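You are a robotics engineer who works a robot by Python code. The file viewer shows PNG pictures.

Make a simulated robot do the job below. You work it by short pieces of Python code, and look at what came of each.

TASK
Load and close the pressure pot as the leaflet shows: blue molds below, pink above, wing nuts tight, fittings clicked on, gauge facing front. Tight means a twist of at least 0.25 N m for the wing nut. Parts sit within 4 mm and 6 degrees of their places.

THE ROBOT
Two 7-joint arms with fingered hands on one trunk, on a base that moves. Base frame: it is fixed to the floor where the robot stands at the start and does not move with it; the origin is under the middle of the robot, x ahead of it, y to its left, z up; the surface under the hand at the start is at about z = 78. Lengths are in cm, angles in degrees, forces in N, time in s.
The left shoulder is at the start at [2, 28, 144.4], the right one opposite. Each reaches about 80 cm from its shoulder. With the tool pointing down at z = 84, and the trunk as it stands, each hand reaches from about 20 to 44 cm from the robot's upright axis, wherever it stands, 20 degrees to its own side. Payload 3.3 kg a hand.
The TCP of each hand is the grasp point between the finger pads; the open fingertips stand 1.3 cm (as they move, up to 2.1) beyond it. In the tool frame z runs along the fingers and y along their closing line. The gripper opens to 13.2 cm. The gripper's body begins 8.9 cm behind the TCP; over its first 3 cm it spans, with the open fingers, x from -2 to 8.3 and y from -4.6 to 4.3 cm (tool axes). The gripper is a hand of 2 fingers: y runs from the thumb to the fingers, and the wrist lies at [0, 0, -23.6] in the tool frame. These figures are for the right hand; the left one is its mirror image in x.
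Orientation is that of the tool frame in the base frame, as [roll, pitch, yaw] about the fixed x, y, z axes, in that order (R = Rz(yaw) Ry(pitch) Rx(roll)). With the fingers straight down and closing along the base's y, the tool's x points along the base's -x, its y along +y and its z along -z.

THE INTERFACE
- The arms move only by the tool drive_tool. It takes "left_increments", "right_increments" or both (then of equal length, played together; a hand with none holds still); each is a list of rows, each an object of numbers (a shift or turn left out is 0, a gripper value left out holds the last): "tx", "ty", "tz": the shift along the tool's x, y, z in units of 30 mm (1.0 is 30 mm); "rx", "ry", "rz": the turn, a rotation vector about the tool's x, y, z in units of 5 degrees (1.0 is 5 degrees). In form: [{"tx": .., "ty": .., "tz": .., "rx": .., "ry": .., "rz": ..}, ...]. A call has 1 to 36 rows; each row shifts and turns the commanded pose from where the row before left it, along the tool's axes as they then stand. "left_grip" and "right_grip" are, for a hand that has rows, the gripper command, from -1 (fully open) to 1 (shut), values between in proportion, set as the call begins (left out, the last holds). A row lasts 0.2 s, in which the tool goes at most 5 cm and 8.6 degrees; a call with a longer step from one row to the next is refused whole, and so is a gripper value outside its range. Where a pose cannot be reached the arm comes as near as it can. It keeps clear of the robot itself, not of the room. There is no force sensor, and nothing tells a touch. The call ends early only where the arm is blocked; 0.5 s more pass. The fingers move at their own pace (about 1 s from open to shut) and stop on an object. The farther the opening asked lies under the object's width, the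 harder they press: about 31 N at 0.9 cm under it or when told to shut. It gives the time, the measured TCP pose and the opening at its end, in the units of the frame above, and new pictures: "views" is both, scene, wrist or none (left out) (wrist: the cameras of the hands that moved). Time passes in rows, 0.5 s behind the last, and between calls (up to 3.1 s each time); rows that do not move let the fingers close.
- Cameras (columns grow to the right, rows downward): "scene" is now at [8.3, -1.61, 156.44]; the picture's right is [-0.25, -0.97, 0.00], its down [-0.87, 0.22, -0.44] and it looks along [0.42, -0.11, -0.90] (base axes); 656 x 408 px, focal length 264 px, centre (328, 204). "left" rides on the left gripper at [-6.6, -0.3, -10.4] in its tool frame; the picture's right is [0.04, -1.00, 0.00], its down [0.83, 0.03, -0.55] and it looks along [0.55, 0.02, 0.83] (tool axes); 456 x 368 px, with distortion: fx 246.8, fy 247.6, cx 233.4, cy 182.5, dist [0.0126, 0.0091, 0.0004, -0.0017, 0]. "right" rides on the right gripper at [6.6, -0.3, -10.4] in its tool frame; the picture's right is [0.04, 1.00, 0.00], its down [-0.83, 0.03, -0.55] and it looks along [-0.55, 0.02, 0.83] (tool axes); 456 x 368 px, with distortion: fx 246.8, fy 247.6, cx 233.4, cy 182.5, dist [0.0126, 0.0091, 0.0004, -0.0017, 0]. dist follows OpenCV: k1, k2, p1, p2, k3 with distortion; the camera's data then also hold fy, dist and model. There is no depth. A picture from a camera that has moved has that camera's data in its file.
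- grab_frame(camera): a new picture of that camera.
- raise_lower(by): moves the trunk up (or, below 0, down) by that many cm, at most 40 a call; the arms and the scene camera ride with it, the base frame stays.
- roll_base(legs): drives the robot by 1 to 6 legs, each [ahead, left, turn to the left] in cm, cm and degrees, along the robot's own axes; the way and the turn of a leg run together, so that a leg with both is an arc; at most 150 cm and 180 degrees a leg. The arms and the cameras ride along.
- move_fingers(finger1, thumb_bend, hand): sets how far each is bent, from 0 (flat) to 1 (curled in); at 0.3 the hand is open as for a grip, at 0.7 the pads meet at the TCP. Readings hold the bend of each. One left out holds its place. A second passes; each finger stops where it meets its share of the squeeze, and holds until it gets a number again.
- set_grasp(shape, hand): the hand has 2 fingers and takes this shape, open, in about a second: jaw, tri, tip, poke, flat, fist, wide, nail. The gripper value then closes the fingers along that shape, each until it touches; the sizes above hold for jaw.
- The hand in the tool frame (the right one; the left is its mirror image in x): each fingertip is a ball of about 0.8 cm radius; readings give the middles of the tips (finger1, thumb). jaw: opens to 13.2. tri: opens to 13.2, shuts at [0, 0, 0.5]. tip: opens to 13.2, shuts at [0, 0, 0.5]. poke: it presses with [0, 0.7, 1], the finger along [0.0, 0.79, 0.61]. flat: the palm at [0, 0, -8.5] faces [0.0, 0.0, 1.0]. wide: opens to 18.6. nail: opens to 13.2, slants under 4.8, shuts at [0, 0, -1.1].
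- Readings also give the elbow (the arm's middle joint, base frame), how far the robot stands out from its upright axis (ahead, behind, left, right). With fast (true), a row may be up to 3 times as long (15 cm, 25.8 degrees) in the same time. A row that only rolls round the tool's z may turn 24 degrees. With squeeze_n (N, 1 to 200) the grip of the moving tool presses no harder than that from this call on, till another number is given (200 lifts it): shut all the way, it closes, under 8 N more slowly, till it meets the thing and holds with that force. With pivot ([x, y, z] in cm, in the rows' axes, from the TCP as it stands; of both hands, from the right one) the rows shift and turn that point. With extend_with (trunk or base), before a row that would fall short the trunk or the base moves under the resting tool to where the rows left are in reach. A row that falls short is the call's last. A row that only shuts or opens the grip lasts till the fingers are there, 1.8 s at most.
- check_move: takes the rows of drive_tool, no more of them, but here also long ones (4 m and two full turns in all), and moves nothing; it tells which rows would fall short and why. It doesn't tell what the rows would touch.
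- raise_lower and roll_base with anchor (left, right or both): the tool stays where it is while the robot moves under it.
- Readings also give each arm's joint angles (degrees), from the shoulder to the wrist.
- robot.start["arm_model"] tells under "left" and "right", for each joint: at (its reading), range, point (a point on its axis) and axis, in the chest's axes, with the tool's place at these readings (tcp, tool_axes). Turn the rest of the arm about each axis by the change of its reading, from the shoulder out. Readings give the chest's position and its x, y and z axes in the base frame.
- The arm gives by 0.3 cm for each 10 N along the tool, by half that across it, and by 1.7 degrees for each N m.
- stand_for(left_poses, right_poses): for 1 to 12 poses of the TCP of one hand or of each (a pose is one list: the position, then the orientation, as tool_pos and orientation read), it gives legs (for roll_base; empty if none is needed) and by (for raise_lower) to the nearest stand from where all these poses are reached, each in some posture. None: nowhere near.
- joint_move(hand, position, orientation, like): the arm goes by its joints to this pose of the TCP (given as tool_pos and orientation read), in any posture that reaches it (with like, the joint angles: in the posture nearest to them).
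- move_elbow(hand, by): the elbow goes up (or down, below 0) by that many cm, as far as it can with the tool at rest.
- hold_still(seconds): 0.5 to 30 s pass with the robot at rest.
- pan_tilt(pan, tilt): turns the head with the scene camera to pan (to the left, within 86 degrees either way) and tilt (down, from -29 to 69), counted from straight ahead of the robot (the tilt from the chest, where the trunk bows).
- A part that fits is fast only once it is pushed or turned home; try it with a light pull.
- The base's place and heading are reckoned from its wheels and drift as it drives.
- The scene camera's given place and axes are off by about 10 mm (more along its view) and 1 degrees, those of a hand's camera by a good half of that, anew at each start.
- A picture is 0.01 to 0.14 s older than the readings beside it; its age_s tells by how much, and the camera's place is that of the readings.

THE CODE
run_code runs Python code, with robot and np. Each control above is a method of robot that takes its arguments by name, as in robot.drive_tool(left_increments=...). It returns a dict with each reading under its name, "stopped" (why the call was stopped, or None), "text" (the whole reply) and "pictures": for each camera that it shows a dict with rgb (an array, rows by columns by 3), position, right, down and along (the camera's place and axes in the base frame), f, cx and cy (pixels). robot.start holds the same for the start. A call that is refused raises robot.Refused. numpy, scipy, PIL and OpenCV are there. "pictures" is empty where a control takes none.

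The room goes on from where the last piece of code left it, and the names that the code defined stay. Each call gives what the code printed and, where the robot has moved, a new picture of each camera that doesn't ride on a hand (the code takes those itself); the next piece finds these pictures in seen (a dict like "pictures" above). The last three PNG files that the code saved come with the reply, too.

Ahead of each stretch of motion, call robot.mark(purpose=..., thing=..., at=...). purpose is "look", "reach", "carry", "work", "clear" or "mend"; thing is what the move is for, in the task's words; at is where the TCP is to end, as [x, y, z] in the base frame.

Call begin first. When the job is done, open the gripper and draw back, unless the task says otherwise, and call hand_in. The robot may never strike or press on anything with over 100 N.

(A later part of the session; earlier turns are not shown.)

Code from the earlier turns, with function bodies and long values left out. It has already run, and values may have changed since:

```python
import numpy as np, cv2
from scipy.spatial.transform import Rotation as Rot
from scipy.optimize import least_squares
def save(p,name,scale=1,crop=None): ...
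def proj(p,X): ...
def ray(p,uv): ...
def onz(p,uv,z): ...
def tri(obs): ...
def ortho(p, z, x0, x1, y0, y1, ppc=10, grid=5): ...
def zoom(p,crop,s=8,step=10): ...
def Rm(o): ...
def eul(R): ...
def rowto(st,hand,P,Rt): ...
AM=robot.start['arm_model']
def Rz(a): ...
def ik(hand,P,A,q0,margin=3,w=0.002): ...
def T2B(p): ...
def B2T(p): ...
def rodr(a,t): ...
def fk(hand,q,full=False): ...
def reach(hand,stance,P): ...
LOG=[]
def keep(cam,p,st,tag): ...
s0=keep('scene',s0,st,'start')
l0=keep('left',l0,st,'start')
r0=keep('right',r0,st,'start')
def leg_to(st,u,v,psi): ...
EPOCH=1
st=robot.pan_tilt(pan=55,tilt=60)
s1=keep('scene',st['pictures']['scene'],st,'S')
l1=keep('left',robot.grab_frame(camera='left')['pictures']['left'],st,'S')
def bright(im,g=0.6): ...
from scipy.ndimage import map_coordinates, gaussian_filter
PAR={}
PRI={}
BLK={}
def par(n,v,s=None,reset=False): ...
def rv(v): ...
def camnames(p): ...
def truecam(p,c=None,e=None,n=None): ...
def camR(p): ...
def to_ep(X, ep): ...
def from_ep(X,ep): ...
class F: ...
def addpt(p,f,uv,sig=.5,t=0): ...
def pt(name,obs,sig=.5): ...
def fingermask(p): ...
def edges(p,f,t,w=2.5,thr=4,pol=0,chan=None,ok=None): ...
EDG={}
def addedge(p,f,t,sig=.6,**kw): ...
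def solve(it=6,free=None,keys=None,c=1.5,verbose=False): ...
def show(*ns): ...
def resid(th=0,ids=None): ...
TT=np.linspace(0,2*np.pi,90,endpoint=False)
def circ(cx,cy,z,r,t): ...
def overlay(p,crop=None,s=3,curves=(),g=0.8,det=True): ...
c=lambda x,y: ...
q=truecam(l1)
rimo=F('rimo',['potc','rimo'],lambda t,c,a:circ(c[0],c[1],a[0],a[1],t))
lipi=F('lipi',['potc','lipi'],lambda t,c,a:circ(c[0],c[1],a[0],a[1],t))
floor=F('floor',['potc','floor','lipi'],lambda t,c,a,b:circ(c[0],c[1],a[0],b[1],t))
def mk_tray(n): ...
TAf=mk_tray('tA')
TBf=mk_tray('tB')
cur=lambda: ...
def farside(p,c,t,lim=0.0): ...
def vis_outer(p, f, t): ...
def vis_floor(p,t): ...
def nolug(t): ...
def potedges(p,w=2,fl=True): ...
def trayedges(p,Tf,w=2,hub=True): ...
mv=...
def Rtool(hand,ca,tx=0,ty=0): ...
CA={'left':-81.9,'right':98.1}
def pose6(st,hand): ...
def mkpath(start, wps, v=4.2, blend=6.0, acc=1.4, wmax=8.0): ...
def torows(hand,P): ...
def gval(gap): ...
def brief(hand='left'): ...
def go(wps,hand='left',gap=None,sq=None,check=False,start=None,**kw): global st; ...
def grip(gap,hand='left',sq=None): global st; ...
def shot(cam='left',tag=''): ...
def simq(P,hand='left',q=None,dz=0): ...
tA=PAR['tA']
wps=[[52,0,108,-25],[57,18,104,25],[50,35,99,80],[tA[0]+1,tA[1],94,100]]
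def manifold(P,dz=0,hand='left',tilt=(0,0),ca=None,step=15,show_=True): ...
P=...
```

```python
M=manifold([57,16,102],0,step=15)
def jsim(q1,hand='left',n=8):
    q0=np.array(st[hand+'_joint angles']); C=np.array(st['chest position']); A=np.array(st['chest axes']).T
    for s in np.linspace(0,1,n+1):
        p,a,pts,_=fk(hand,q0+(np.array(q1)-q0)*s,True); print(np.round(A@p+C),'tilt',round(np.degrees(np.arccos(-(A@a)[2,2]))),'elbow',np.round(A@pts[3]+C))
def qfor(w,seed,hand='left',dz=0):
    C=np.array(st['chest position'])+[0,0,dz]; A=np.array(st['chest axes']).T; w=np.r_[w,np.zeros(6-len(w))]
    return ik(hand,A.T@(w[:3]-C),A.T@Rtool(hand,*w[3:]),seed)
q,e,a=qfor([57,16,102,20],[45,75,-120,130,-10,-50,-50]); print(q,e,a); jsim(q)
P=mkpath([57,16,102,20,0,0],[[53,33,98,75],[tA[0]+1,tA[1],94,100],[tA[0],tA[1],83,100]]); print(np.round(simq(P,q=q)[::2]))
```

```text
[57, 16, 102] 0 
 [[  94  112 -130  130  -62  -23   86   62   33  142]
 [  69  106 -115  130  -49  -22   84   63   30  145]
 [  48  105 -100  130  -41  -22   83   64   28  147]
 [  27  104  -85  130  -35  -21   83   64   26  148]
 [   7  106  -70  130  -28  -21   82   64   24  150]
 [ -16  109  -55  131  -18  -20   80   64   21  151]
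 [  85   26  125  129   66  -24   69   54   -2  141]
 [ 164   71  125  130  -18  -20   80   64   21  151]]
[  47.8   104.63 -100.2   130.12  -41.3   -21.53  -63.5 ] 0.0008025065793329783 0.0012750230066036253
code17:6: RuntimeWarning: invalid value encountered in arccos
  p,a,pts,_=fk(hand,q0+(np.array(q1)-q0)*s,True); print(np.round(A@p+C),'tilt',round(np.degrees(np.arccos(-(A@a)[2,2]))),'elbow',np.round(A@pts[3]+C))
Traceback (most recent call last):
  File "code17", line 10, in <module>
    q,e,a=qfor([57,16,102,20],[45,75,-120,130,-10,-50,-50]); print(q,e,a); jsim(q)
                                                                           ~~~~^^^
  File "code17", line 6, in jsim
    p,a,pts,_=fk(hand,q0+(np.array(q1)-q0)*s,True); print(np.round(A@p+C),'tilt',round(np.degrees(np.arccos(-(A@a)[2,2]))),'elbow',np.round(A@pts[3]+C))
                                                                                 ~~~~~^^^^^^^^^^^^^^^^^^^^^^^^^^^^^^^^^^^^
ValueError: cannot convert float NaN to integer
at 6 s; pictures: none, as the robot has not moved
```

```python
for wps in [[[48,2,104,-25],[54,18,94,25],[49,33,92,80],[tA[0],tA[1],90,100]],
            [[46,4,103,-25],[48,18,93,25],[45,33,91,80],[tA[0],tA[1],89,100]],
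            [[43,6,102,-25],[43,18,92,25],[42,30,91,80],[tA[0],tA[1],89,100]],
            [[52,0,108,-25],[62,18,100,25],[55,38,92,80],[tA[0],tA[1],88,100]]]:
    P=go(wps+[[tA[0],tA[1],83,100]],check=True); S=simq(P); print(np.round(S[[8,12,16,20,-1]]))
```

```text
27 rows; every row is in reach
[[  47.    1.  104.  -29.   97.   64. -129.  132.  -62.  -19.  -64.    0.    0.   63.    9.  144.]
 [  51.   11.   99.    2.   84.   84. -138.  130.  -44.  -31.  -63.    0.    0.   65.   20.  142.]
 [  53.   20.   94.   34.   62.   90. -144.  122.   -9.  -32.  -59.    0.    0.   65.   24.  141.]
 [  50.   29.   93.   65.   31.   81. -144.  120.   28.  -35.  -43.    0.    0.   64.   23.  138.]
 [  42.   37.   83.  100.   -0.   50. -133.   93.   46.  -42.   -1.    0.    0.   56.   26.  124.]]
27 rows; every row is in reach
[[  45.    3.  104.  -29.   94.   60. -130.  136.  -61.  -24.  -59.    0.    0.   62.    8.  144.]
 [  47.   11.   98.    2.   77.   74. -137.  134.  -41.  -40.  -54.    0.    0.   64.   15.  140.]
 [  48.   20.   93.   32.   53.   77. -143.  127.   -0.  -44.  -55.    0.    0.   64.   19.  138.]
 [  46.   28.   92.   63.   26.   71. -144.  122.   37.  -44.  -46.    0.    0.   63.   22.  134.]
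 [  42.   37.   83.  100.   -0.   50. -134.   93.   46.  -43.   -1.    0.    0.   56.   25.  124.]]
27 rows; every row is in reach
[[  42.    5.  103.  -29.   89.   54. -130.  139.  -61.  -30.  -50.    0.    0.   60.    5.  142.]
 [  43.   12.   97.    2.   69.   63. -135.  136.  -41.  -49.  -43.    0.    0.   63.   11.  137.]
 [  43.   20.   92.   33.   45.   67. -137.  128.    1.  -54.  -50.    0.    0.   63.   17.  134.]
 [  42.   26.   91.   63.   24.   66. -139.  125.   37.  -53.  -47.    0.    0.   62.   21.  131.]
 [  42.   37.   83.  100.   -1.   50. -132.   93.   45.  -42.   -2.    0.    0.   56.   26.  124.]]
27 rows; left hand would fall short: row 21, 22, 23, 24, 25, 26, 27 (row 21: joint 2, 3 at its end (1 is at the shoulder); short by 2.4 cm and 6.0 degrees; another posture of the arm reaches the last pose; with extend_with the robot looks for a place from which the rows are in reach)
[[  51.   -0.  108.  -28.  107.   71. -127.  129.  -69.   -9.  -72.    0.    0.   64.   13.  146.]
 [  58.   10.  103.    4.  103.  101. -131.  126.  -68.  -18.  -72.    0.    0.   64.   28.  142.]
 [  61.   22.   99.   35.  100.  125. -136.  117.  -57.  -21.  -76.    0.    0.   58.   39.  140.]
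 [  57.   33.   94.   67.   97.  144. -144.  110.  -44.  -20.  -71.    1.    1.   51.   45.  139.]
 [  42.   37.   83.  100.  103.  144. -144.  109.  -62.  -19.  -32.   16.   14.   51.   44.  137.]]
at 6 s; pictures: scene
```

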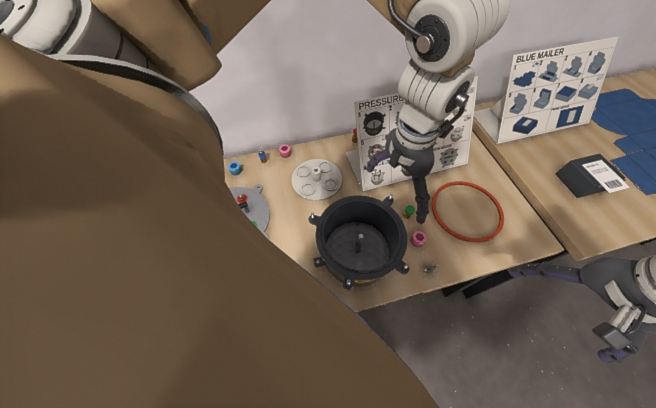

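```python
robot.mark(purpose='reach',thing='first tray',at=[float(tA[0]),float(tA[1]),82.5])
go([[46,1,104,-22]],gap=6)
l2=shot(); s2=shot('scene')
save(overlay(l2,curves=cur()),'a.png'); save(overlay(s2,(200,60,460,310),5,curves=cur()),'b.png')
```

```text
t=8.7 left [ 46.04   1.01 104.13 -22.2   -0.17  -0.15] gap 6.0 tips [[0.03, 3.89, 0.57], [-0.05, -3.81, 0.54]] q [91.4, 61.8, -123.4, 133.3, -64.9, -21.4, -53.7] elbow [62.27, 8.27, 143.56] chest z 144.5 
   rows 10 err [ 0.04  0.01  0.13 -0.2  -0.17 -0.15]
at 9 s; pictures: scene, a.png, b.png
```

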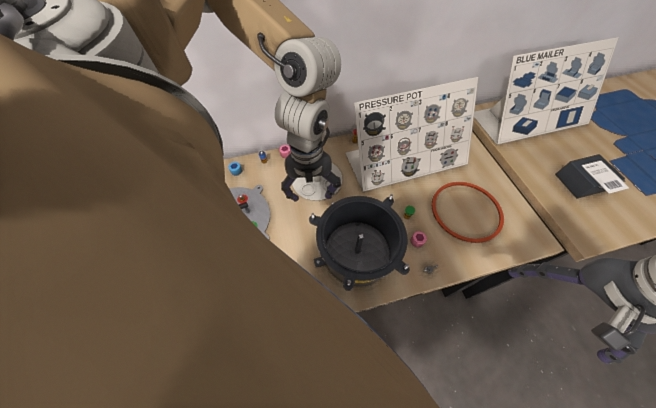

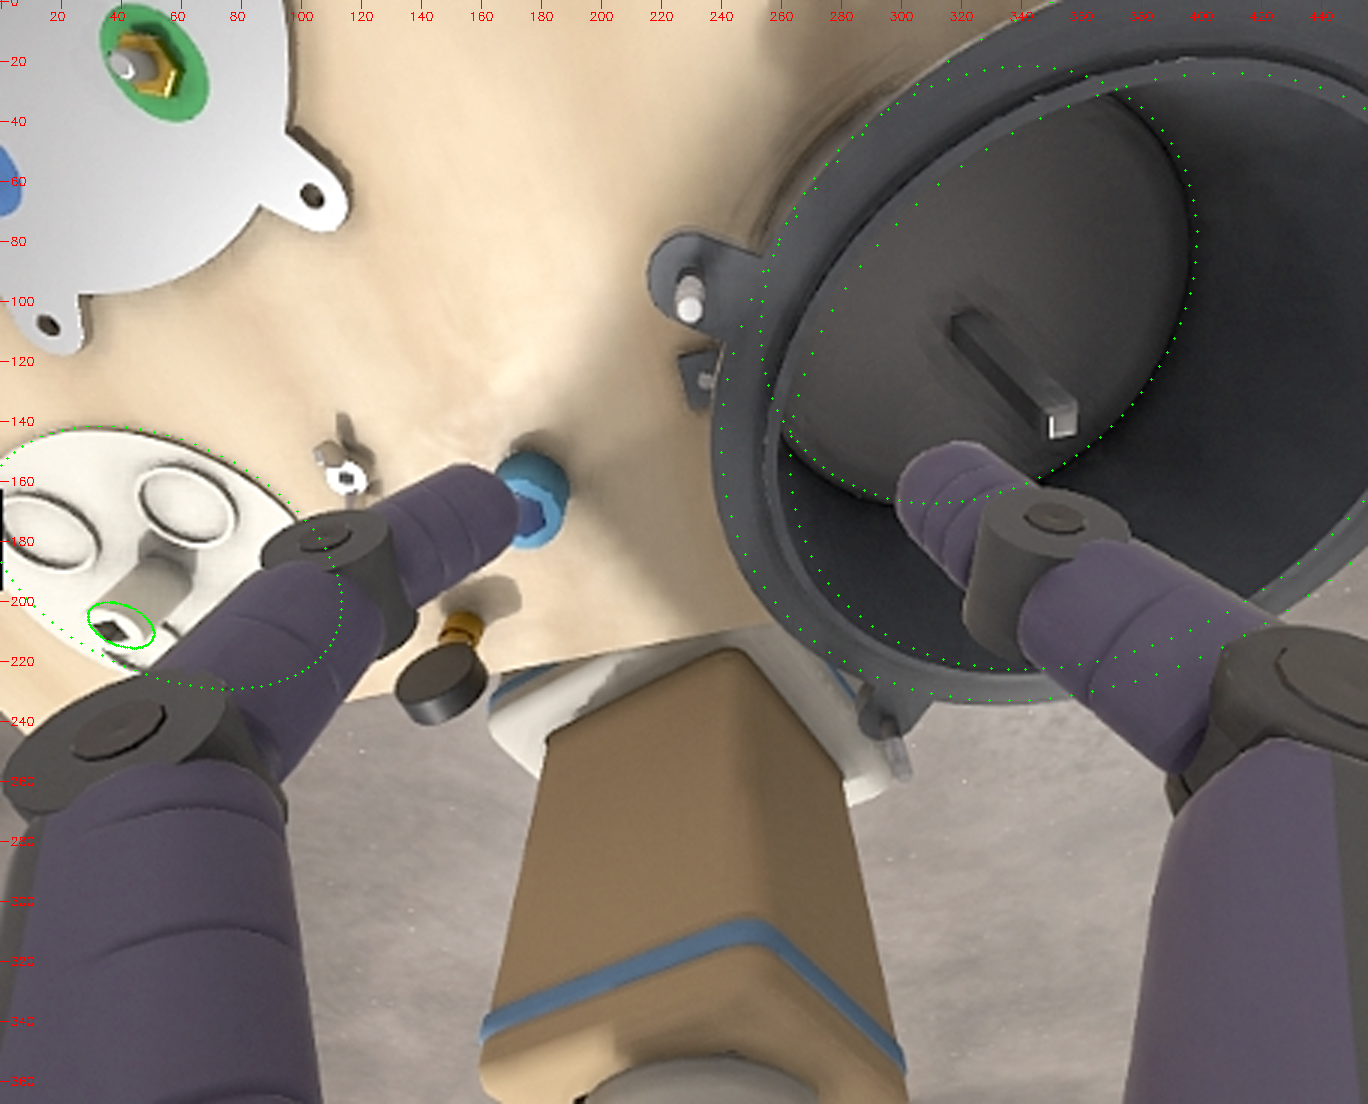

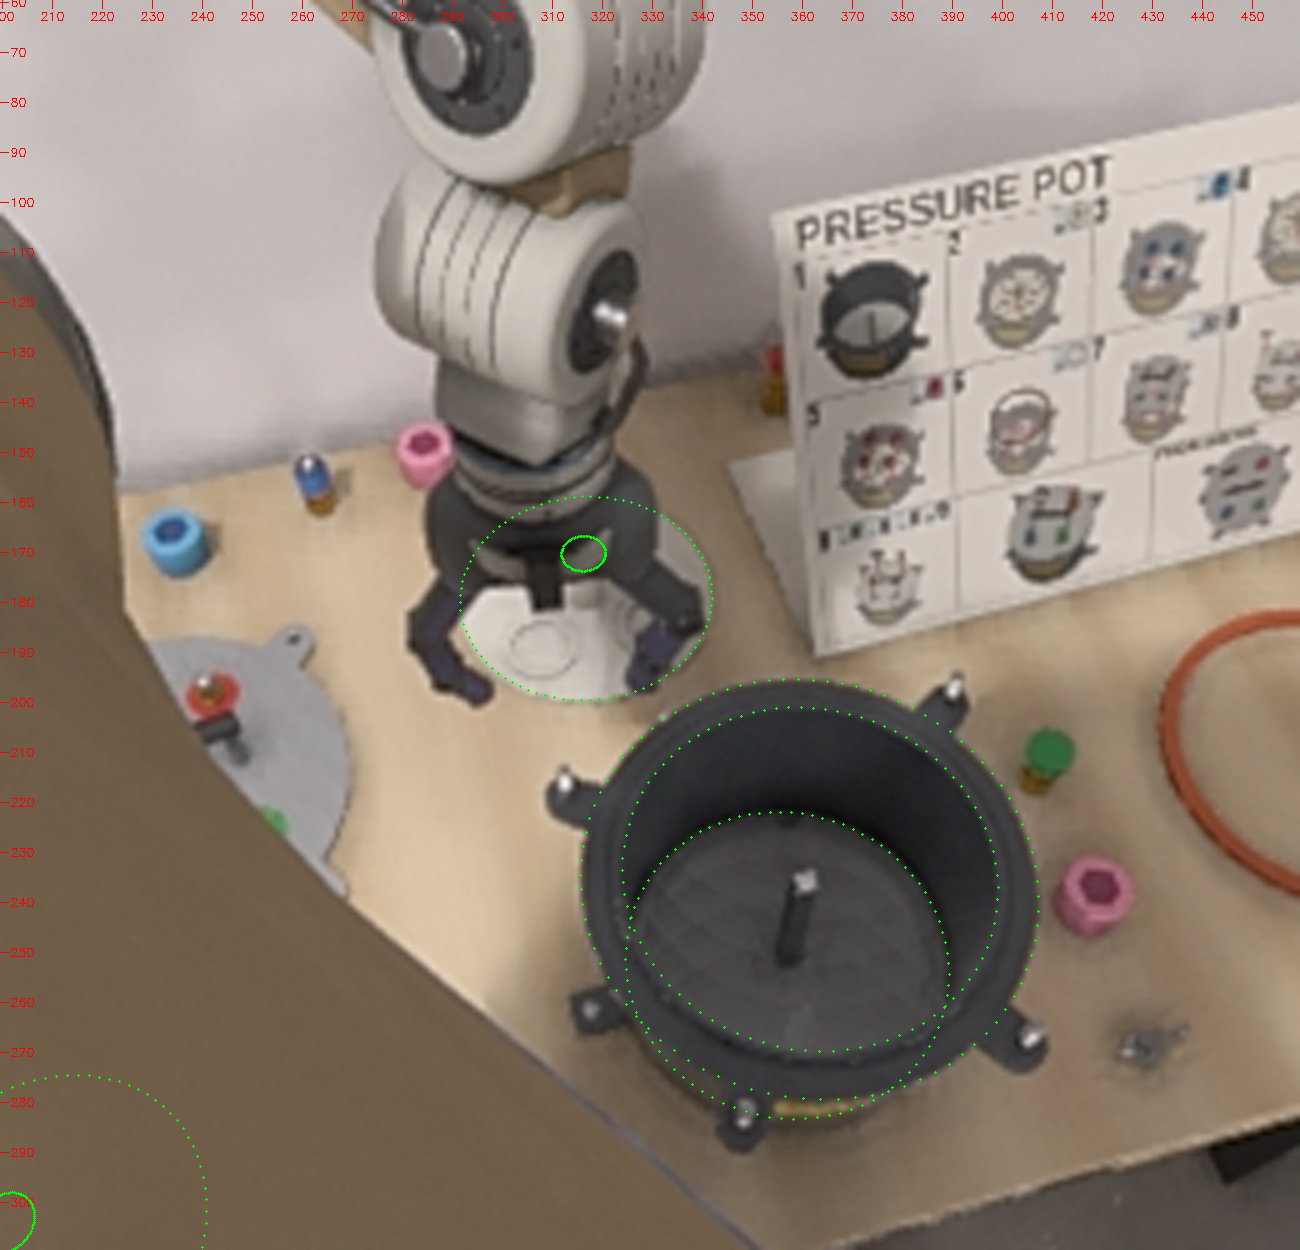

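```python
save(bright(zoom(l2,(205,65,375,165),8)),'a.png')
save(zoom(l2,(0,0,200,245),5),'b.png')
save(bright(zoom(s2,(270,130,350,210),12)),'c.png')
```

```text
at 9 s; pictures: a.png, b.png, c.png
```

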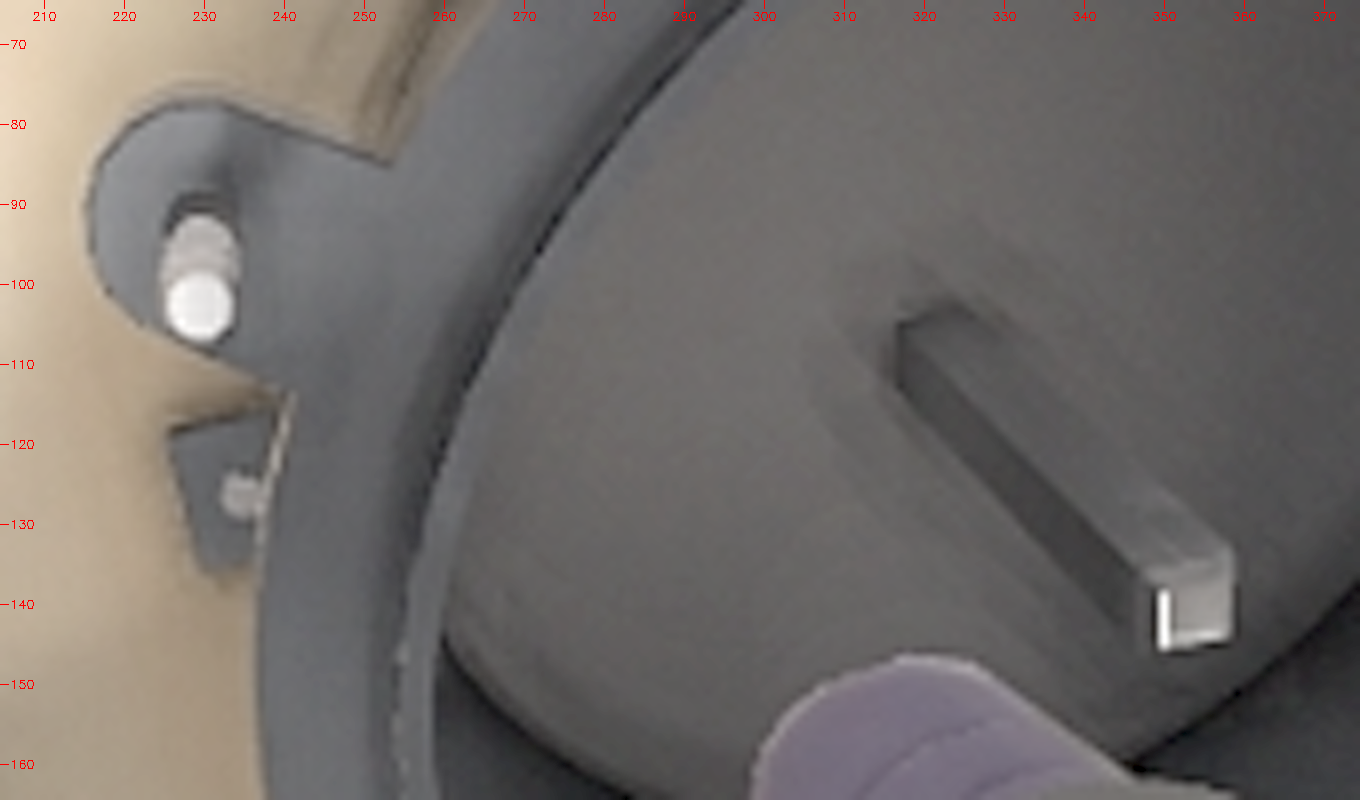

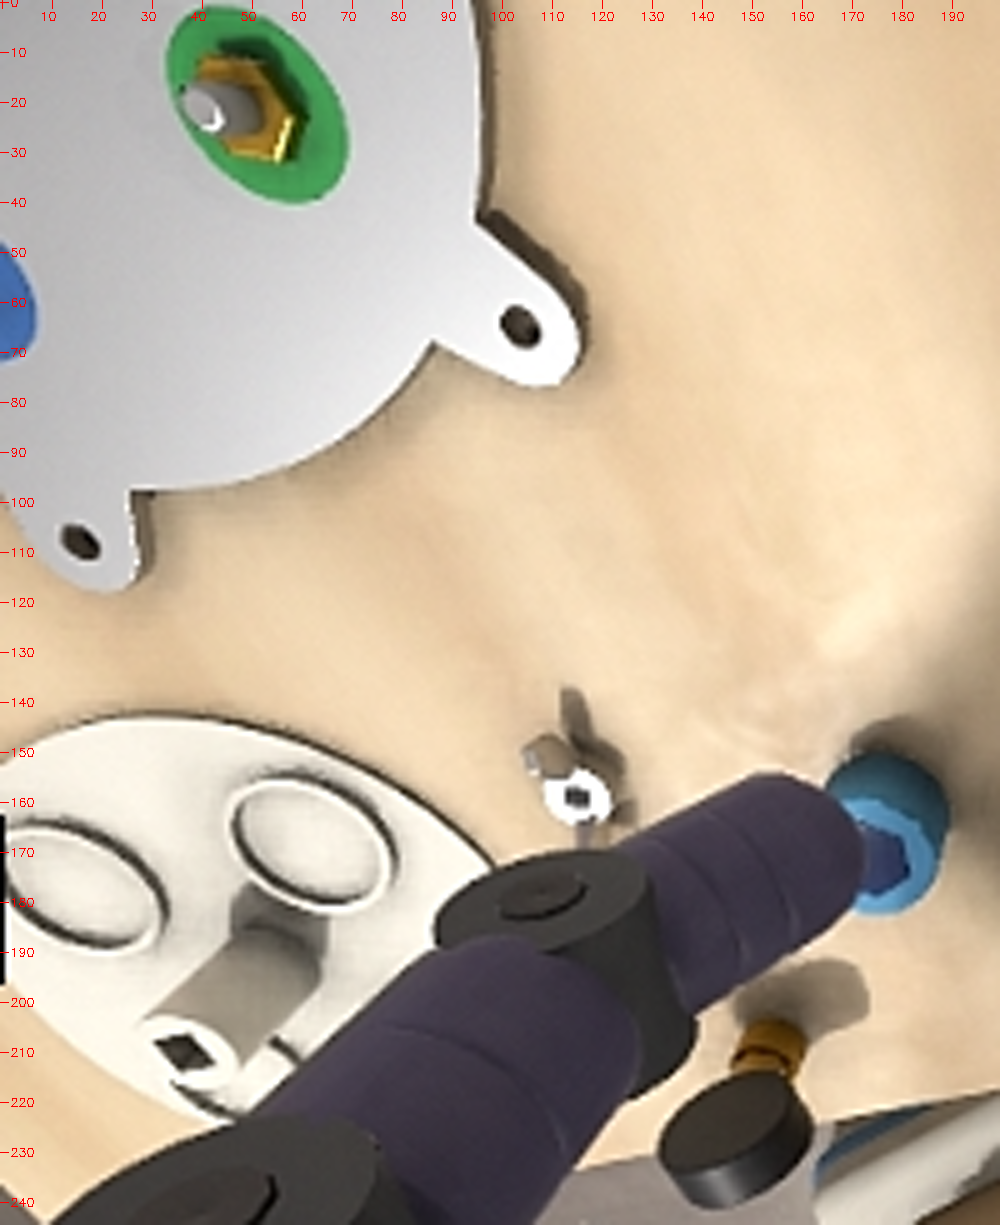

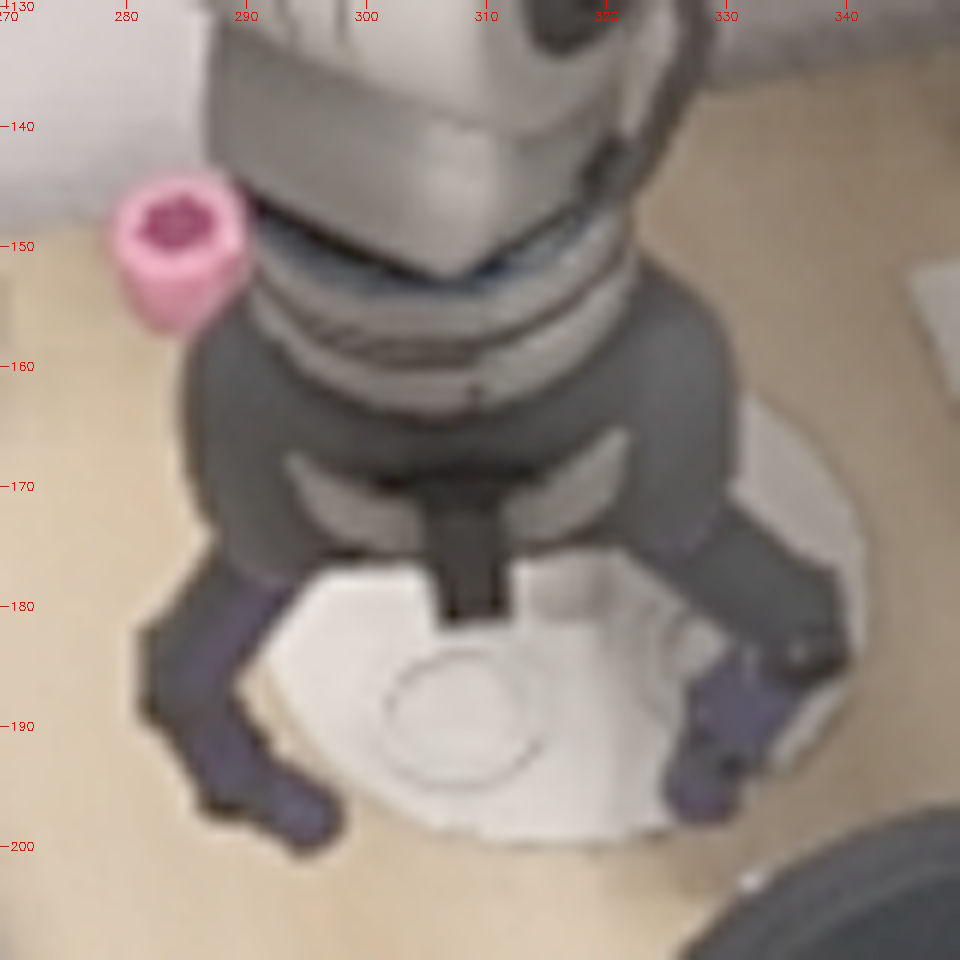

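```python
def fingermask(p):
    im=np.asarray(p['rgb']).astype(int); r,g,b=im[...,0],im[...,1],im[...,2]
    m=((b-g>10)&(r-g>2)&(b>=r+4)&(b<190)).astype(np.uint8)
    m=cv2.morphologyEx(m,cv2.MORPH_OPEN,np.ones((7,7),np.uint8)); m[:100]=0; out=np.zeros_like(m)
    for sl in (slice(0,236),slice(236,456)):
        h=np.zeros_like(m); h[:,sl]=m[:,sl]; P=cv2.findNonZero(h)
        if P is not None: cv2.fillConvexPoly(out,cv2.convexHull(P),1)
    return cv2.dilate(out,np.ones((9,9),np.uint8))
for p in LOG: p.pop('fm',None)
def camintool(p):
    h=p['cam']; R=Rm(p['st'][h+'_orientation']); return R.T@(p['position']-p['st'][h+'_tool_pos']),p['R0']@R
for p in [l0,l1,l2]: print(*camintool(p))
pt('post',[(l2,(354.1,140.8))]); pt('sBL',[(l2,(229.5,102.7))],.4); pt('sFL',[(l2,(300.5,256.5))],.8)
pt('lidFR',[(l2,(103.7,65))],.4); pt('lidFL',[(l2,(15.8,108))],.4); pt('n1t',[(l2,(115,159))],.4); pt('hubA',[(l2,(36.6,209.8))],.4); pt('bolt',[(l2,(235,126.3))])
solve(6)
for it in range(2):
    potedges(l2); trayedges(l2,TAf); potedges(s2); solve(5)
show('cam','ep','po','s','rim','lip','floor','t')
```

```text
[ -6.88  -0.35 -10.48] [[ 0.04 -1.    0.  ]
 [ 0.83  0.03 -0.55]
 [ 0.55  0.02  0.83]]
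[ -6.66  -0.26 -10.38] [[ 0.04 -1.    0.  ]
 [ 0.83  0.03 -0.55]
 [ 0.55  0.02  0.83]]
[ -6.59  -0.17 -10.5 ] [[ 0.04 -1.   -0.  ]
 [ 0.83  0.03 -0.55]
 [ 0.55  0.02  0.83]]
cam_scene    [ 1.28  0.37  0.54 -0.93 -0.02 -0.13] +- [0.16 0.26 0.46 0.12 0.17 0.26]
ep0          [0.97 0.96 1.92] +- [0.1  0.1  0.09]
cam_left     [-0.    0.58  0.86  0.15 -0.15 -0.4 ] +- [0.13 0.29 0.4  0.07 0.16 0.23]
cam_right    [ 0.38 -0.12 -0.69  0.29 -0.3  -0.12] +- [0.16 0.3  0.4  0.09 0.17 0.24]
ep1          [0. 0. 0.] +- None
post         [36.43 -8.22 90.93] +- [0.1 0.1 0.5]
sBL          [46.34  1.17 95.07] +- [0.12 0.11 0.5 ]
sBR          [ 41.78 -20.68  95.22] +- [0.27 0.32 0.8 ]
sFL          [26.51  1.25 94.84] +- [0.09 0.09 0.5 ]
sFR          [ 23.55 -12.95  94.82] +- [0.13 0.12 0.53]
potc         [36.44 -8.21] +- [0.1 0.1]
rimo         [92.16 12.09] +- [0.5  0.06]
lipi         [92.62  9.88] +- [0.49 0.05]
floor        [79.58 10.  ] +- [ 0.52 50.  ]
tA           [41.08 36.79  0.  ] +- [ 0.18  0.19 50.  ]
tB           [67.06 -9.31  0.  ] +- [ 0.23  0.21 50.  ]
tdisc        [79.2  9.1] +- [0.52 0.05]
thub         [83.88  1.55] +- [ 0.51 50.  ]
tring        [78.7  5.9  2.4] +- None
at 9 s; pictures: none, as the robot has not moved
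```

```python
print(robot.start['pictures']['left']['position'],l0['position'],robot.start['left_tool_pos'])
for i in range(4):
    p=robot.grab_frame(camera='left')['pictures']['left']; print(p['position'],np.round(p['along'],4).tolist(),p['age_s'], np.abs(p['rgb'].astype(float)-l2['rgb']).mean())
print(l2['position'],l2['along'].tolist())
print(st['text'])
r=robot.check_move(left_increments=[{}]); print(r['text'])
R=Rm(st['left_orientation']); print(np.array(st['left_fingertips'])@R.T+st['left_tool_pos'])
```

```text
[ 41.42  21.58 122.37] [ 41.42  21.58 122.37] [34.54, 21.93, 111.89]
[ 52.05  -1.61 114.65] [-0.5025, 0.2266, -0.8343] 0.049 0.9032286899313501
[ 52.05  -1.61 114.65] [-0.5025, 0.2266, -0.8343] 0.049 1.6424187166285278
[ 52.05  -1.61 114.65] [-0.5025, 0.2266, -0.8343] 0.049 10.847261950165269
[ 52.05  -1.61 114.65] [-0.5025, 0.2266, -0.8343] 0.049 7.5411899313501145
[ 52.05  -1.61 114.65] [-0.5025, 0.2266, -0.8343]
time_s: 8.7
left_tool_pos: [46.04, 1.01, 104.13]
left_orientation: [-179.9, 0.2, 157.8]
left_finger_gap: 6.0
left_shape: jaw
left_bend: [0.52, 0.52]
left_fingertips: [[0.03, 3.89, 0.57], [-0.05, -3.81, 0.54]]
left_joint angles: [91.4, 61.8, -123.4, 133.3, -64.9, -21.4, -53.7]
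left_elbow: [62.27, 8.27, 143.56]
right_tool_pos: [4.44, -22.09, 112.54]
right_orientation: [-180.0, 0.0, 98.1]
right_finger_gap: 13.21
right_shape: jaw
right_bend: [0.3, 0.3]
right_fingertips: [[0.01, 7.39, 0.44], [0.0, -7.4, 0.51]]
right_joint angles: [98.8, 3.9, -107.5, 83.5, -74.2, 10.5, 79.7]
right_elbow: [-14.67, -15.78, 148.15]
left joints allow a turn about the tool's z of: [120.0, -220.0]
trunk travel left (down, up): [-72.5, 3.6]
robot x, y, heading: [8.13, 18.83, -81.9]
stands out: [44.0, 28.9, 59.6, 34.0]
chest position: [8.2, 18.28, 144.5]
chest axes: [[0.1413, -0.99, -0.0036], [0.99, 0.1413, -0.0016], [0.0021, -0.0033, 1.0]]
head pan, tilt: [55.0, 59.9]
every row is in reach
left fingertips at the last pose, as now bent (base frame): [[47.3, 4.6, 103.6], [44.5, -2.4, 103.6]]
[[ 47.48   4.62 103.55]
 [ 44.65  -2.54 103.6 ]]
at 9 s; pictures: scene
```

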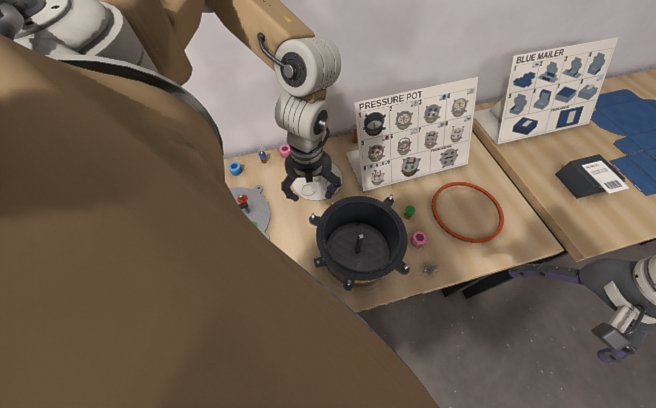

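```python
for p in LOG:
    if p['cam']!='scene': PRI['pic%d'%p['id']]=(np.zeros(6),np.array([.07,.07,.07,.1,.1,.1]))
def camnames(p):
    if 'id' not in p: p['id']=[i for i,q in enumerate(LOG) if q is p][0]
    if 'R0' not in p: p['R0']=camR(p)
    n=['cam_'+p['cam'],'ep%d'%p['epoch'],'pic%d'%p['id']]
    par(n[1],np.zeros(3),[1.,1.,1.])
    par(n[2],np.zeros(6),[.07,.07,.07,.1,.1,.1] if p['cam']!='scene' else [.12,.12,.12,.15,.15,.15])
    return n
RCT=Rot.from_matrix([camintool(p)[1] for p in [l0,l1,l2]]).mean().as_matrix(); PCT=np.array([-6.62,-.28,-10.42]); print(RCT.round(4).tolist())
def toolcam(p,c=None):
    c=PAR['cam_left'] if c is None else c
    q={k:p[k] for k in('f','cx','cy','fy','dist','rgb')}; R=rv(np.radians(c[3:]))@RCT
    q.update(position=PCT+RCT.T@c[:3],R=R); return q
def sphere_sil(q,C,r,t):
    d=C-q['position']; D=np.linalg.norm(d); d=d/D; a=np.cross(d,-q['R'][1]); a/=np.linalg.norm(a); b=np.cross(a,d)
    return C-d*r*r/D+r*np.sqrt(1-(r/D)**2)*(np.cos(t)[:,None]*a+np.sin(t)[:,None]*b)
def drawtool(p,curves,crop,s=5,g=.7):
    im=(255*(zoom(p,crop,s)/255.)**g).astype(np.uint8); q=toolcam(p)
    for X in curves:
        for a in (np.atleast_2d(proj(q,X))-crop[:2]+.5)*s-.5:
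            if abs(a).max()<1e4: cv2.circle(im,(int(round(a[0])),int(round(a[1]))),1,(0,255,0),-1)
    return im
ims=[]
for p in [l0,l2]:
    ims.append(drawtool(p,[sphere_sil(toolcam(p),np.array(c),.8,TT) for c in p['st']['left_fingertips']],(30,125,440,235),3))
save(np.vstack(ims),'a.png')
```

```text
[[0.0397, -0.9992, 0.0001], [0.8319, 0.033, -0.554], [0.5535, 0.0221, 0.8325]]
at 9 s; pictures: a.png
```

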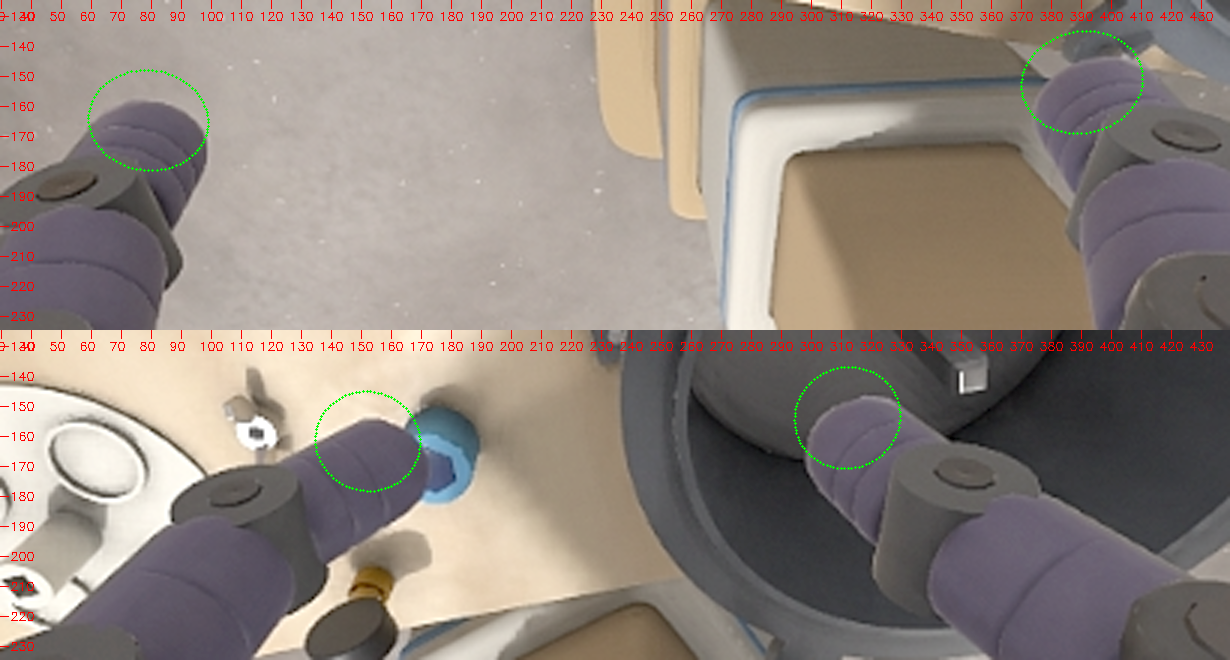

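```python
par('tipr',[.8,.8],.05)
def tipobs(p,uvs=None):
    nm='tips%d'%p['id']; T=np.array(p['st']['left_fingertips']); par(nm,np.zeros(6),[.02,.04,.04]*2)
    T=T*[0,1,1]
    for i in range(2):
        key=(p['id'],'tip%d'%i,'e')
        if uvs is not None:
            BLK[key]=(['cam_left',nm],lambda c,n,i=i:(proj(toolcam(p,c),T[i]+n[3*i:3*i+3])-uvs[i])/2,2); continue
        q=toolcam(p); C=T[i]+PAR[nm][3*i:3*i+3]; t=TT
        uv=proj(q,sphere_sil(q,C,PAR['tipr'][i],t)); c0=proj(q,C); nn=uv-c0; nn/=np.linalg.norm(nn,axis=1)[:,None]
        d=np.array([.7 if i==0 else -.6,-.75]); d/=np.linalg.norm(d); m=nn@d>.35; t=t[m]; uv=uv[m]; nn=nn[m]
        s=np.arange(-4,4.01,.25); P=uv[:,None]+s[None,:,None]*nn[:,None]; im=p['rgb'].astype(float)
        pr=np.stack([map_coordinates(im[...,c],[P[...,1],P[...,0]],order=3) for c in range(3)],-1)
        g=np.linalg.norm(pr[:,4:]-pr[:,:-4],axis=-1); k=g.argmax(1); ok=g.max(1)>15; e=uv+s[2:-2][k][:,None]*nn
        t=t[ok]; e=e[ok]; nn=nn[ok]; EDG[key]=(e,None)
        BLK[key]=(['cam_left',nm,'tipr'],lambda c,n,r,i=i,t=t,e=e,nn=nn:((proj(toolcam(p,c),sphere_sil(toolcam(p,c),T[i]+n[3*i:3*i+3],r[i],t))-e)*nn).sum(1)/1.,1.)
tipobs(l0,np.array([[79,175.5],[395,161]])); tipobs(l2,np.array([[154.5,171.5],[318,163.5]])); solve(5)
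for it in range(3):
    tipobs(l0); tipobs(l2); solve(4)
show('cam','ep','po','s','rim','lip','floor','t','pic'); resid(.45)
ims=[]
for p in [l0,l2]:
    ims.append(drawtool(p,[sphere_sil(toolcam(p),np.array(c)*[0,1,1],r,TT) for c,r in zip(p['st']['left_fingertips'],PAR['tipr'])],(30,125,440,235),3))
save(np.vstack(ims),'a.png')
```

```text
cam_scene    [ 1.32  0.47  0.71 -0.92  0.06 -0.04] +- [0.17 0.15 0.2  0.13 0.15 0.18]
ep0          [0.89 0.93 1.93] +- [0.11 0.13 0.12]
pic0         [ 0.02 -0.01  0.07 -0.03 -0.01 -0.02] +- [0.09 0.09 0.08 0.1  0.11 0.12]
cam_left     [-0.18  0.06  1.17  0.13 -0.2  -0.27] +- [0.04 0.03 0.05 0.09 0.12 0.13]
pic1         [-0.01  0.02 -0.02 -0.01  0.02  0.01] +- [0.07 0.06 0.06 0.09 0.09 0.09]
cam_right    [ 0.28 -0.18 -0.13  0.3  -0.36 -0.02] +- [0.15 0.13 0.11 0.12 0.15 0.17]
pic2         [ 0.   -0.01 -0.   -0.   -0.01  0.  ] +- [0.07 0.07 0.07 0.09 0.1  0.1 ]
ep1          [0. 0. 0.] +- None
pic3         [-0.01  0.   -0.02  0.02 -0.    0.04] +- [0.09 0.09 0.08 0.1  0.1  0.12]
pic4         [-0.02  0.04  0.    0.1  -0.    0.  ] +- [0.06 0.06 0.06 0.08 0.07 0.07]
pic5         [ 0.    0.01  0.    0.01 -0.   -0.01] +- [0.07 0.07 0.07 0.09 0.1  0.1 ]
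post         [36.65 -8.32 90.11] +- [0.07 0.06 0.14]
sBL          [46.62  1.19 94.3 ] +- [0.06 0.07 0.13]
sBR          [ 42.07 -20.88  94.45] +- [0.24 0.3  0.65]
sFL          [26.61  1.22 94.06] +- [0.11 0.09 0.15]
sFR          [ 23.66 -13.13  94.03] +- [0.12 0.09 0.22]
potc         [36.65 -8.31] +- [0.06 0.06]
rimo         [91.36 12.2 ] +- [0.11 0.04]
lipi         [91.82  9.97] +- [0.11 0.04]
floor        [78.66 10.  ] +- [ 0.15 50.  ]
tA           [41.23 37.12  0.  ] +- [ 0.12  0.17 50.  ]
tB           [67.57 -9.35  0.  ] +- [ 0.12  0.1  50.  ]
tdisc        [78.29  9.18] +- [0.18 0.04]
thub         [83.01  1.55] +- [ 0.17 50.  ]
tring        [78.7  5.9  2.4] +- None
pic6         [ 0.04 -0.04  0.02 -0.08 -0.01 -0.03] +- [0.06 0.06 0.05 0.08 0.07 0.07]
pic7         [ 0.    0.02 -0.04 -0.01  0.01 -0.02] +- [0.09 0.09 0.09 0.1  0.11 0.15]
tipr         [0.81 0.88] +- [0.02 0.02]
tips1        [-0.    0.02 -0.    0.    0.02  0.01] +- [0.02 0.03 0.03 0.02 0.03 0.03]
tips6        [ 0.   -0.03  0.    0.   -0.01 -0.01] +- [0.02 0.03 0.03 0.02 0.03 0.03]
(2, 'post', '0') [-0.17  0.49]
(3, 'sBL', '0') [0.49 0.1 ]
(0, 'sBR', '0') [-0.37  0.67]
(4, 'sFL', '0') [-0.36 -0.48]
(4, 'n1t', '0') [0.23 0.52]
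(0, 'b4t', '0') [ 0.18 -0.65]
(3, 'b4t', '0') [-0.02  0.45]
(1, 'rimo', 'e') 3 med|r| 0.58 mean -0.58
(6, 'sFL', '0') [-0.17  0.57]
at 9 s; pictures: a.png
```

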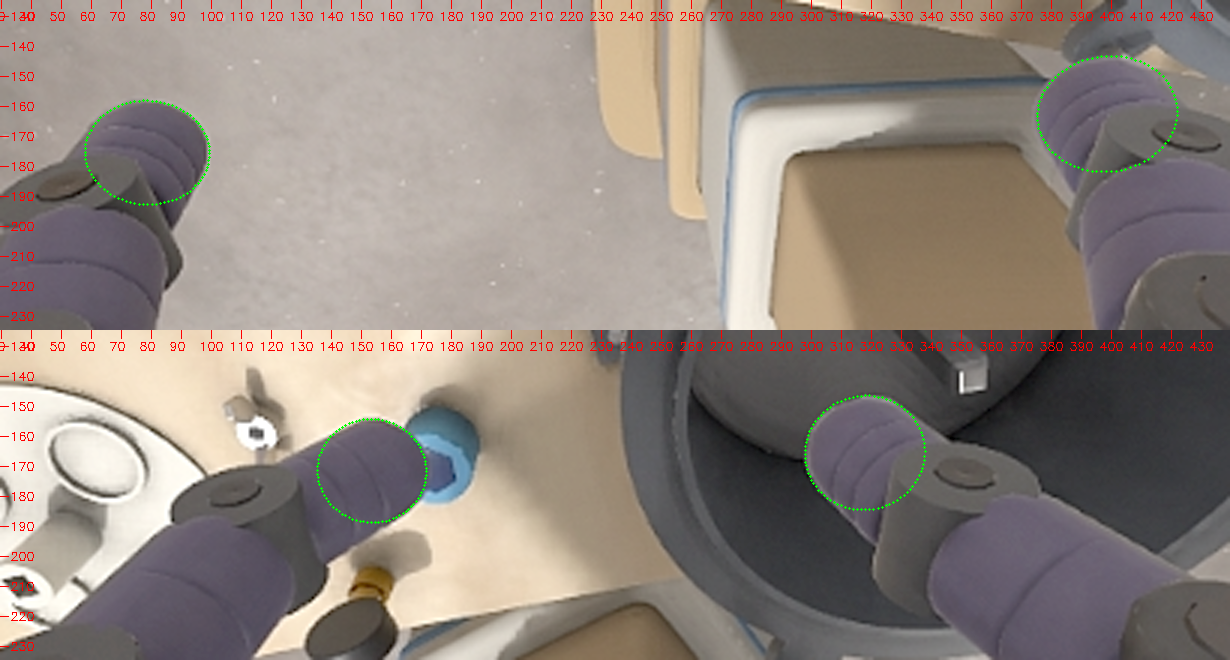

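```python
mv2=r'''
def p6_from(P,R,hand='left'):
    return pose6({hand+'_tool_pos':P,hand+'_orientation':eul(R)},hand)
def toolpose(p):
    q=truecam(p); t=toolcam(p); R=q['R'].T@t['R']; return q['position']-R@t['position'],R
def readw(hand='left'):
    w=pose6(st,hand); e=PAR['ep%d'%EPOCH]; w[:3]=from_ep(w[:3],EPOCH); w[3]+=e[2]; return w
def sync(p):
    w=p6_from(*toolpose(p)); print('sync: seen-cmd',w-CMD['left'],' read-cmd',readw()-CMD['left']); CMD['left']=w
def go(wps,hand='left',gap=None,sq=None,check=False,quiet=False,**kw):
    global st
    P=mkpath(CMD[hand],wps,**kw); rows=torows(hand,P)
    txt=robot.check_move(**{hand+'_increments':rows[:36]})['text'].split('\n')[0]
    if check: print(len(rows),'rows;',txt); return P
    if 'every row' not in txt: raise RuntimeError('not in reach: '+txt)
    for i in range(0,len(rows),36):
        a={hand+'_increments':rows[i:i+36]}
        if gap is not None: a[hand+'_grip']=gval(gap)
        if sq is not None: a['squeeze_n']=sq
        st=robot.drive_tool(**a); CMD[hand]=P[min(i+36,len(rows))].copy(); CA[hand]=CMD[hand][3]
        if st['stopped']: print(st['text']); CMD[hand]=readw(hand); brief(hand); raise RuntimeError('stopped')
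    if not quiet: brief(hand)
    print('   rows',len(rows),'read-cmd',readw(hand)-P[-1])
    return True
def rel(dx=0,dy=0,dz=0,da=0,tx=0,ty=0,hand='left'): return CMD[hand]+[dx,dy,dz,da,tx,ty]
'''
open('mv2.py','w').write(mv2); exec(mv2)
CMD={'left':np.array([46,1,104,-22,0,0.]),'right':pose6(st,'right')}
sync(l2); tA=PAR['tA']
go([[48,18,94,25],[45,33,91,80],[tA[0],tA[1],88.5,100]])
l3=shot(); sync(l3)
save(overlay(l3,curves=cur()),'a.png')
```

```text
sync: seen-cmd [ 0.06  0.06  0.16 -0.16 -0.23 -0.19]  read-cmd [ 0.04  0.01  0.13 -0.2  -0.17 -0.15]
t=12.8 left [ 41.02  37.3   88.73 100.2    0.16   0.23] gap 5.97 tips [[0.03, 3.89, 0.57], [-0.05, -3.81, 0.54]] q [-13.0, 58.3, -120.3, 108.3, 55.8, -42.4, -23.3] elbow [58.5, 29.4, 127.83] chest z 144.32 
   rows 18 read-cmd [-0.21  0.18  0.23  0.2   0.16  0.23]
sync: seen-cmd [-0.13  0.2   0.31  0.18  0.42  0.22]  read-cmd [-0.21  0.18  0.23  0.2   0.16  0.23]
at 13 s; pictures: scene, a.png
```

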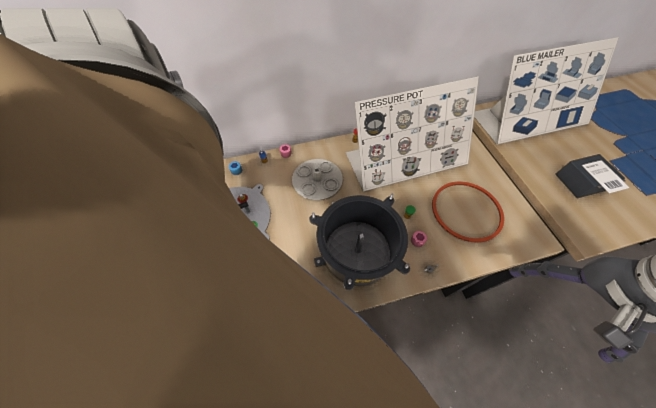

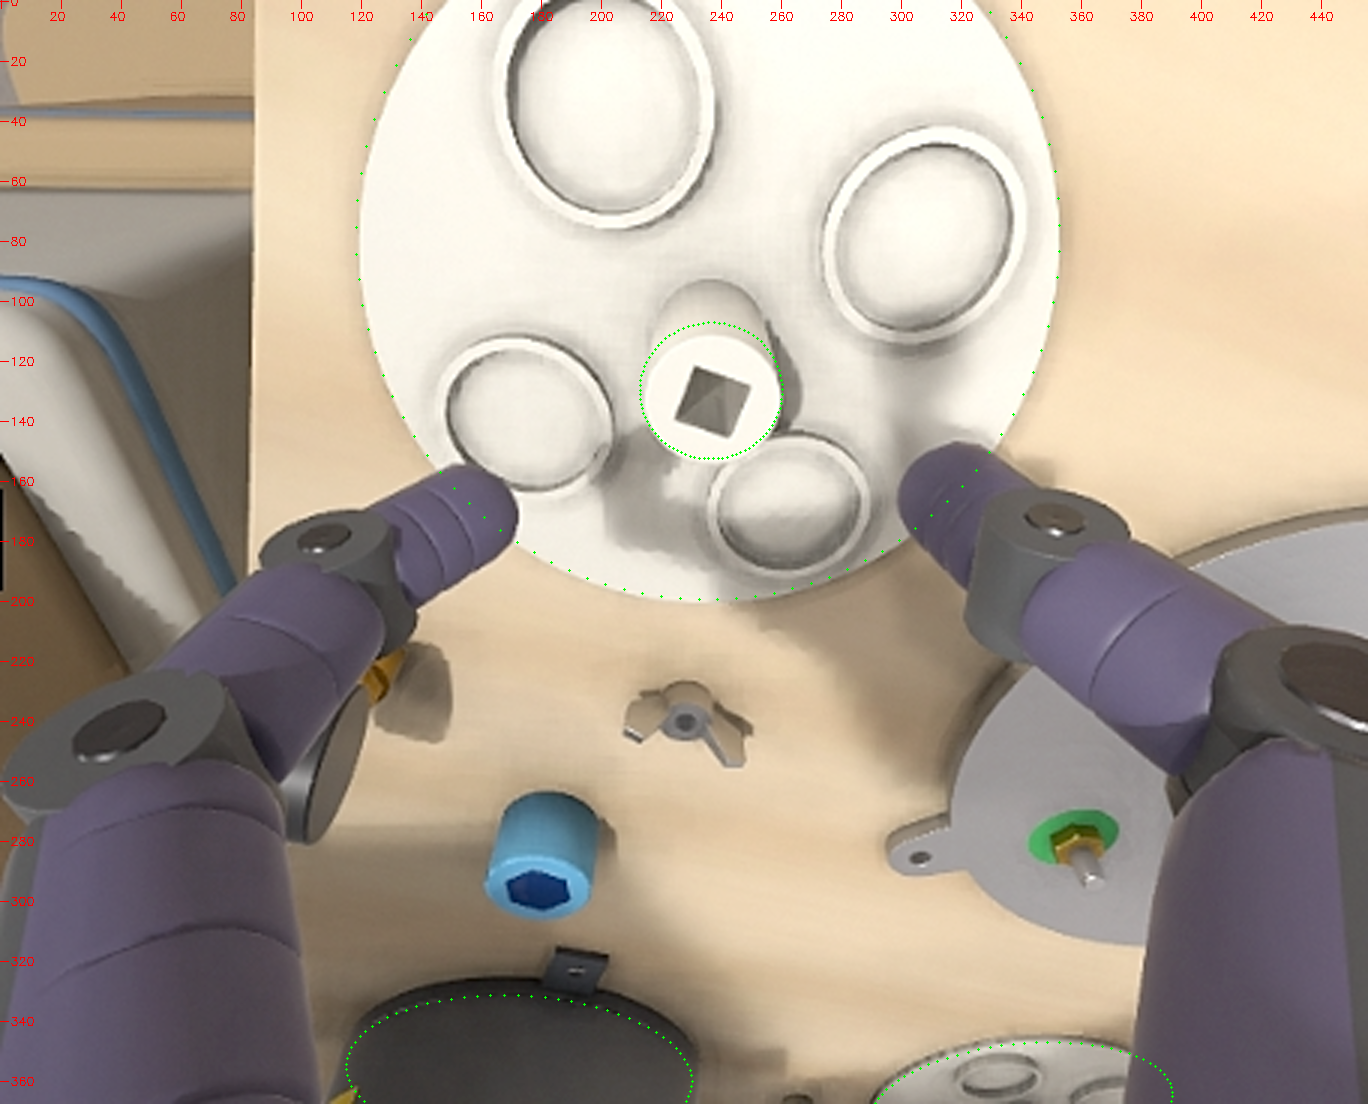

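```python
pt('hubA',[(l3,(237.2,133.7))],.4); pt('n1t',[(l3,(228,240.3))]); pt('b1t',[(l3,(179,295.6))]); pt('lidFR',[(l3,(306.3,285.3))],.4); pt('bolt',[(l3,(191.7,323))])
solve(5)
def sq(cx,cy,z,h,ang,t):
    t=np.asarray(t,float); k=np.floor(t); s=(t-k)*2-1; a=np.radians(ang)+k*np.pi/2
    return np.stack([cx+h*(np.cos(a)-s*np.sin(a)),cy+h*(np.sin(a)+s*np.cos(a)),z+0*t],-1)
TS=np.concatenate([k+np.linspace(.2,.8,8) for k in range(4)])
q=truecam(l3); C=onz(q,np.array([(231,121.5),(250,128),(243,145.5),(224.5,139)]),PAR['thub'][0]); print(C,np.linalg.norm(C-np.roll(C,1,0),axis=1),np.degrees(np.arctan2(*(C-np.roll(C,1,0))[:,1::-1].T))%90)
par('hole',[.65,0.],[1,20])
def mk_hole(n): return F(n+'hole',[n,'thub','hole'],lambda t,c,a,h:sq(c[0],c[1],a[0],h[0],c[2]+h[1],t))
holeA=mk_hole('tA')
for uv in [(201,0),(204,73),(166,25),(236,25),(305,113),(313,44),(275,82),(340,70)]:
    print(onz(q,uv,78.7))
save(overlay(l3,(130,0,350,200),6,curves=[r(TT) for r in TAf[2]]+[holeA(TS),TAf[1](TT)]),'a.png')
```

```text
[[40.78 37.74 83.13]
 [42.06 37.48 83.13]
 [41.8  36.21 83.13]
 [40.51 36.5  83.13]] [1.27 1.3  1.3  1.32] [77.6  78.41 78.65 77.03]
[38.05 43.78 78.7 ]
[38.52 39.54 78.7 ]
[35.81 42.13 78.7 ]
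[40.44 42.78 78.7 ]
[46.78 37.67 78.7 ]
[45.9  42.41 78.7 ]
[43.85 39.64 78.7 ]
[48.39 41.08 78.7 ]
at 13 s; pictures: a.png
```

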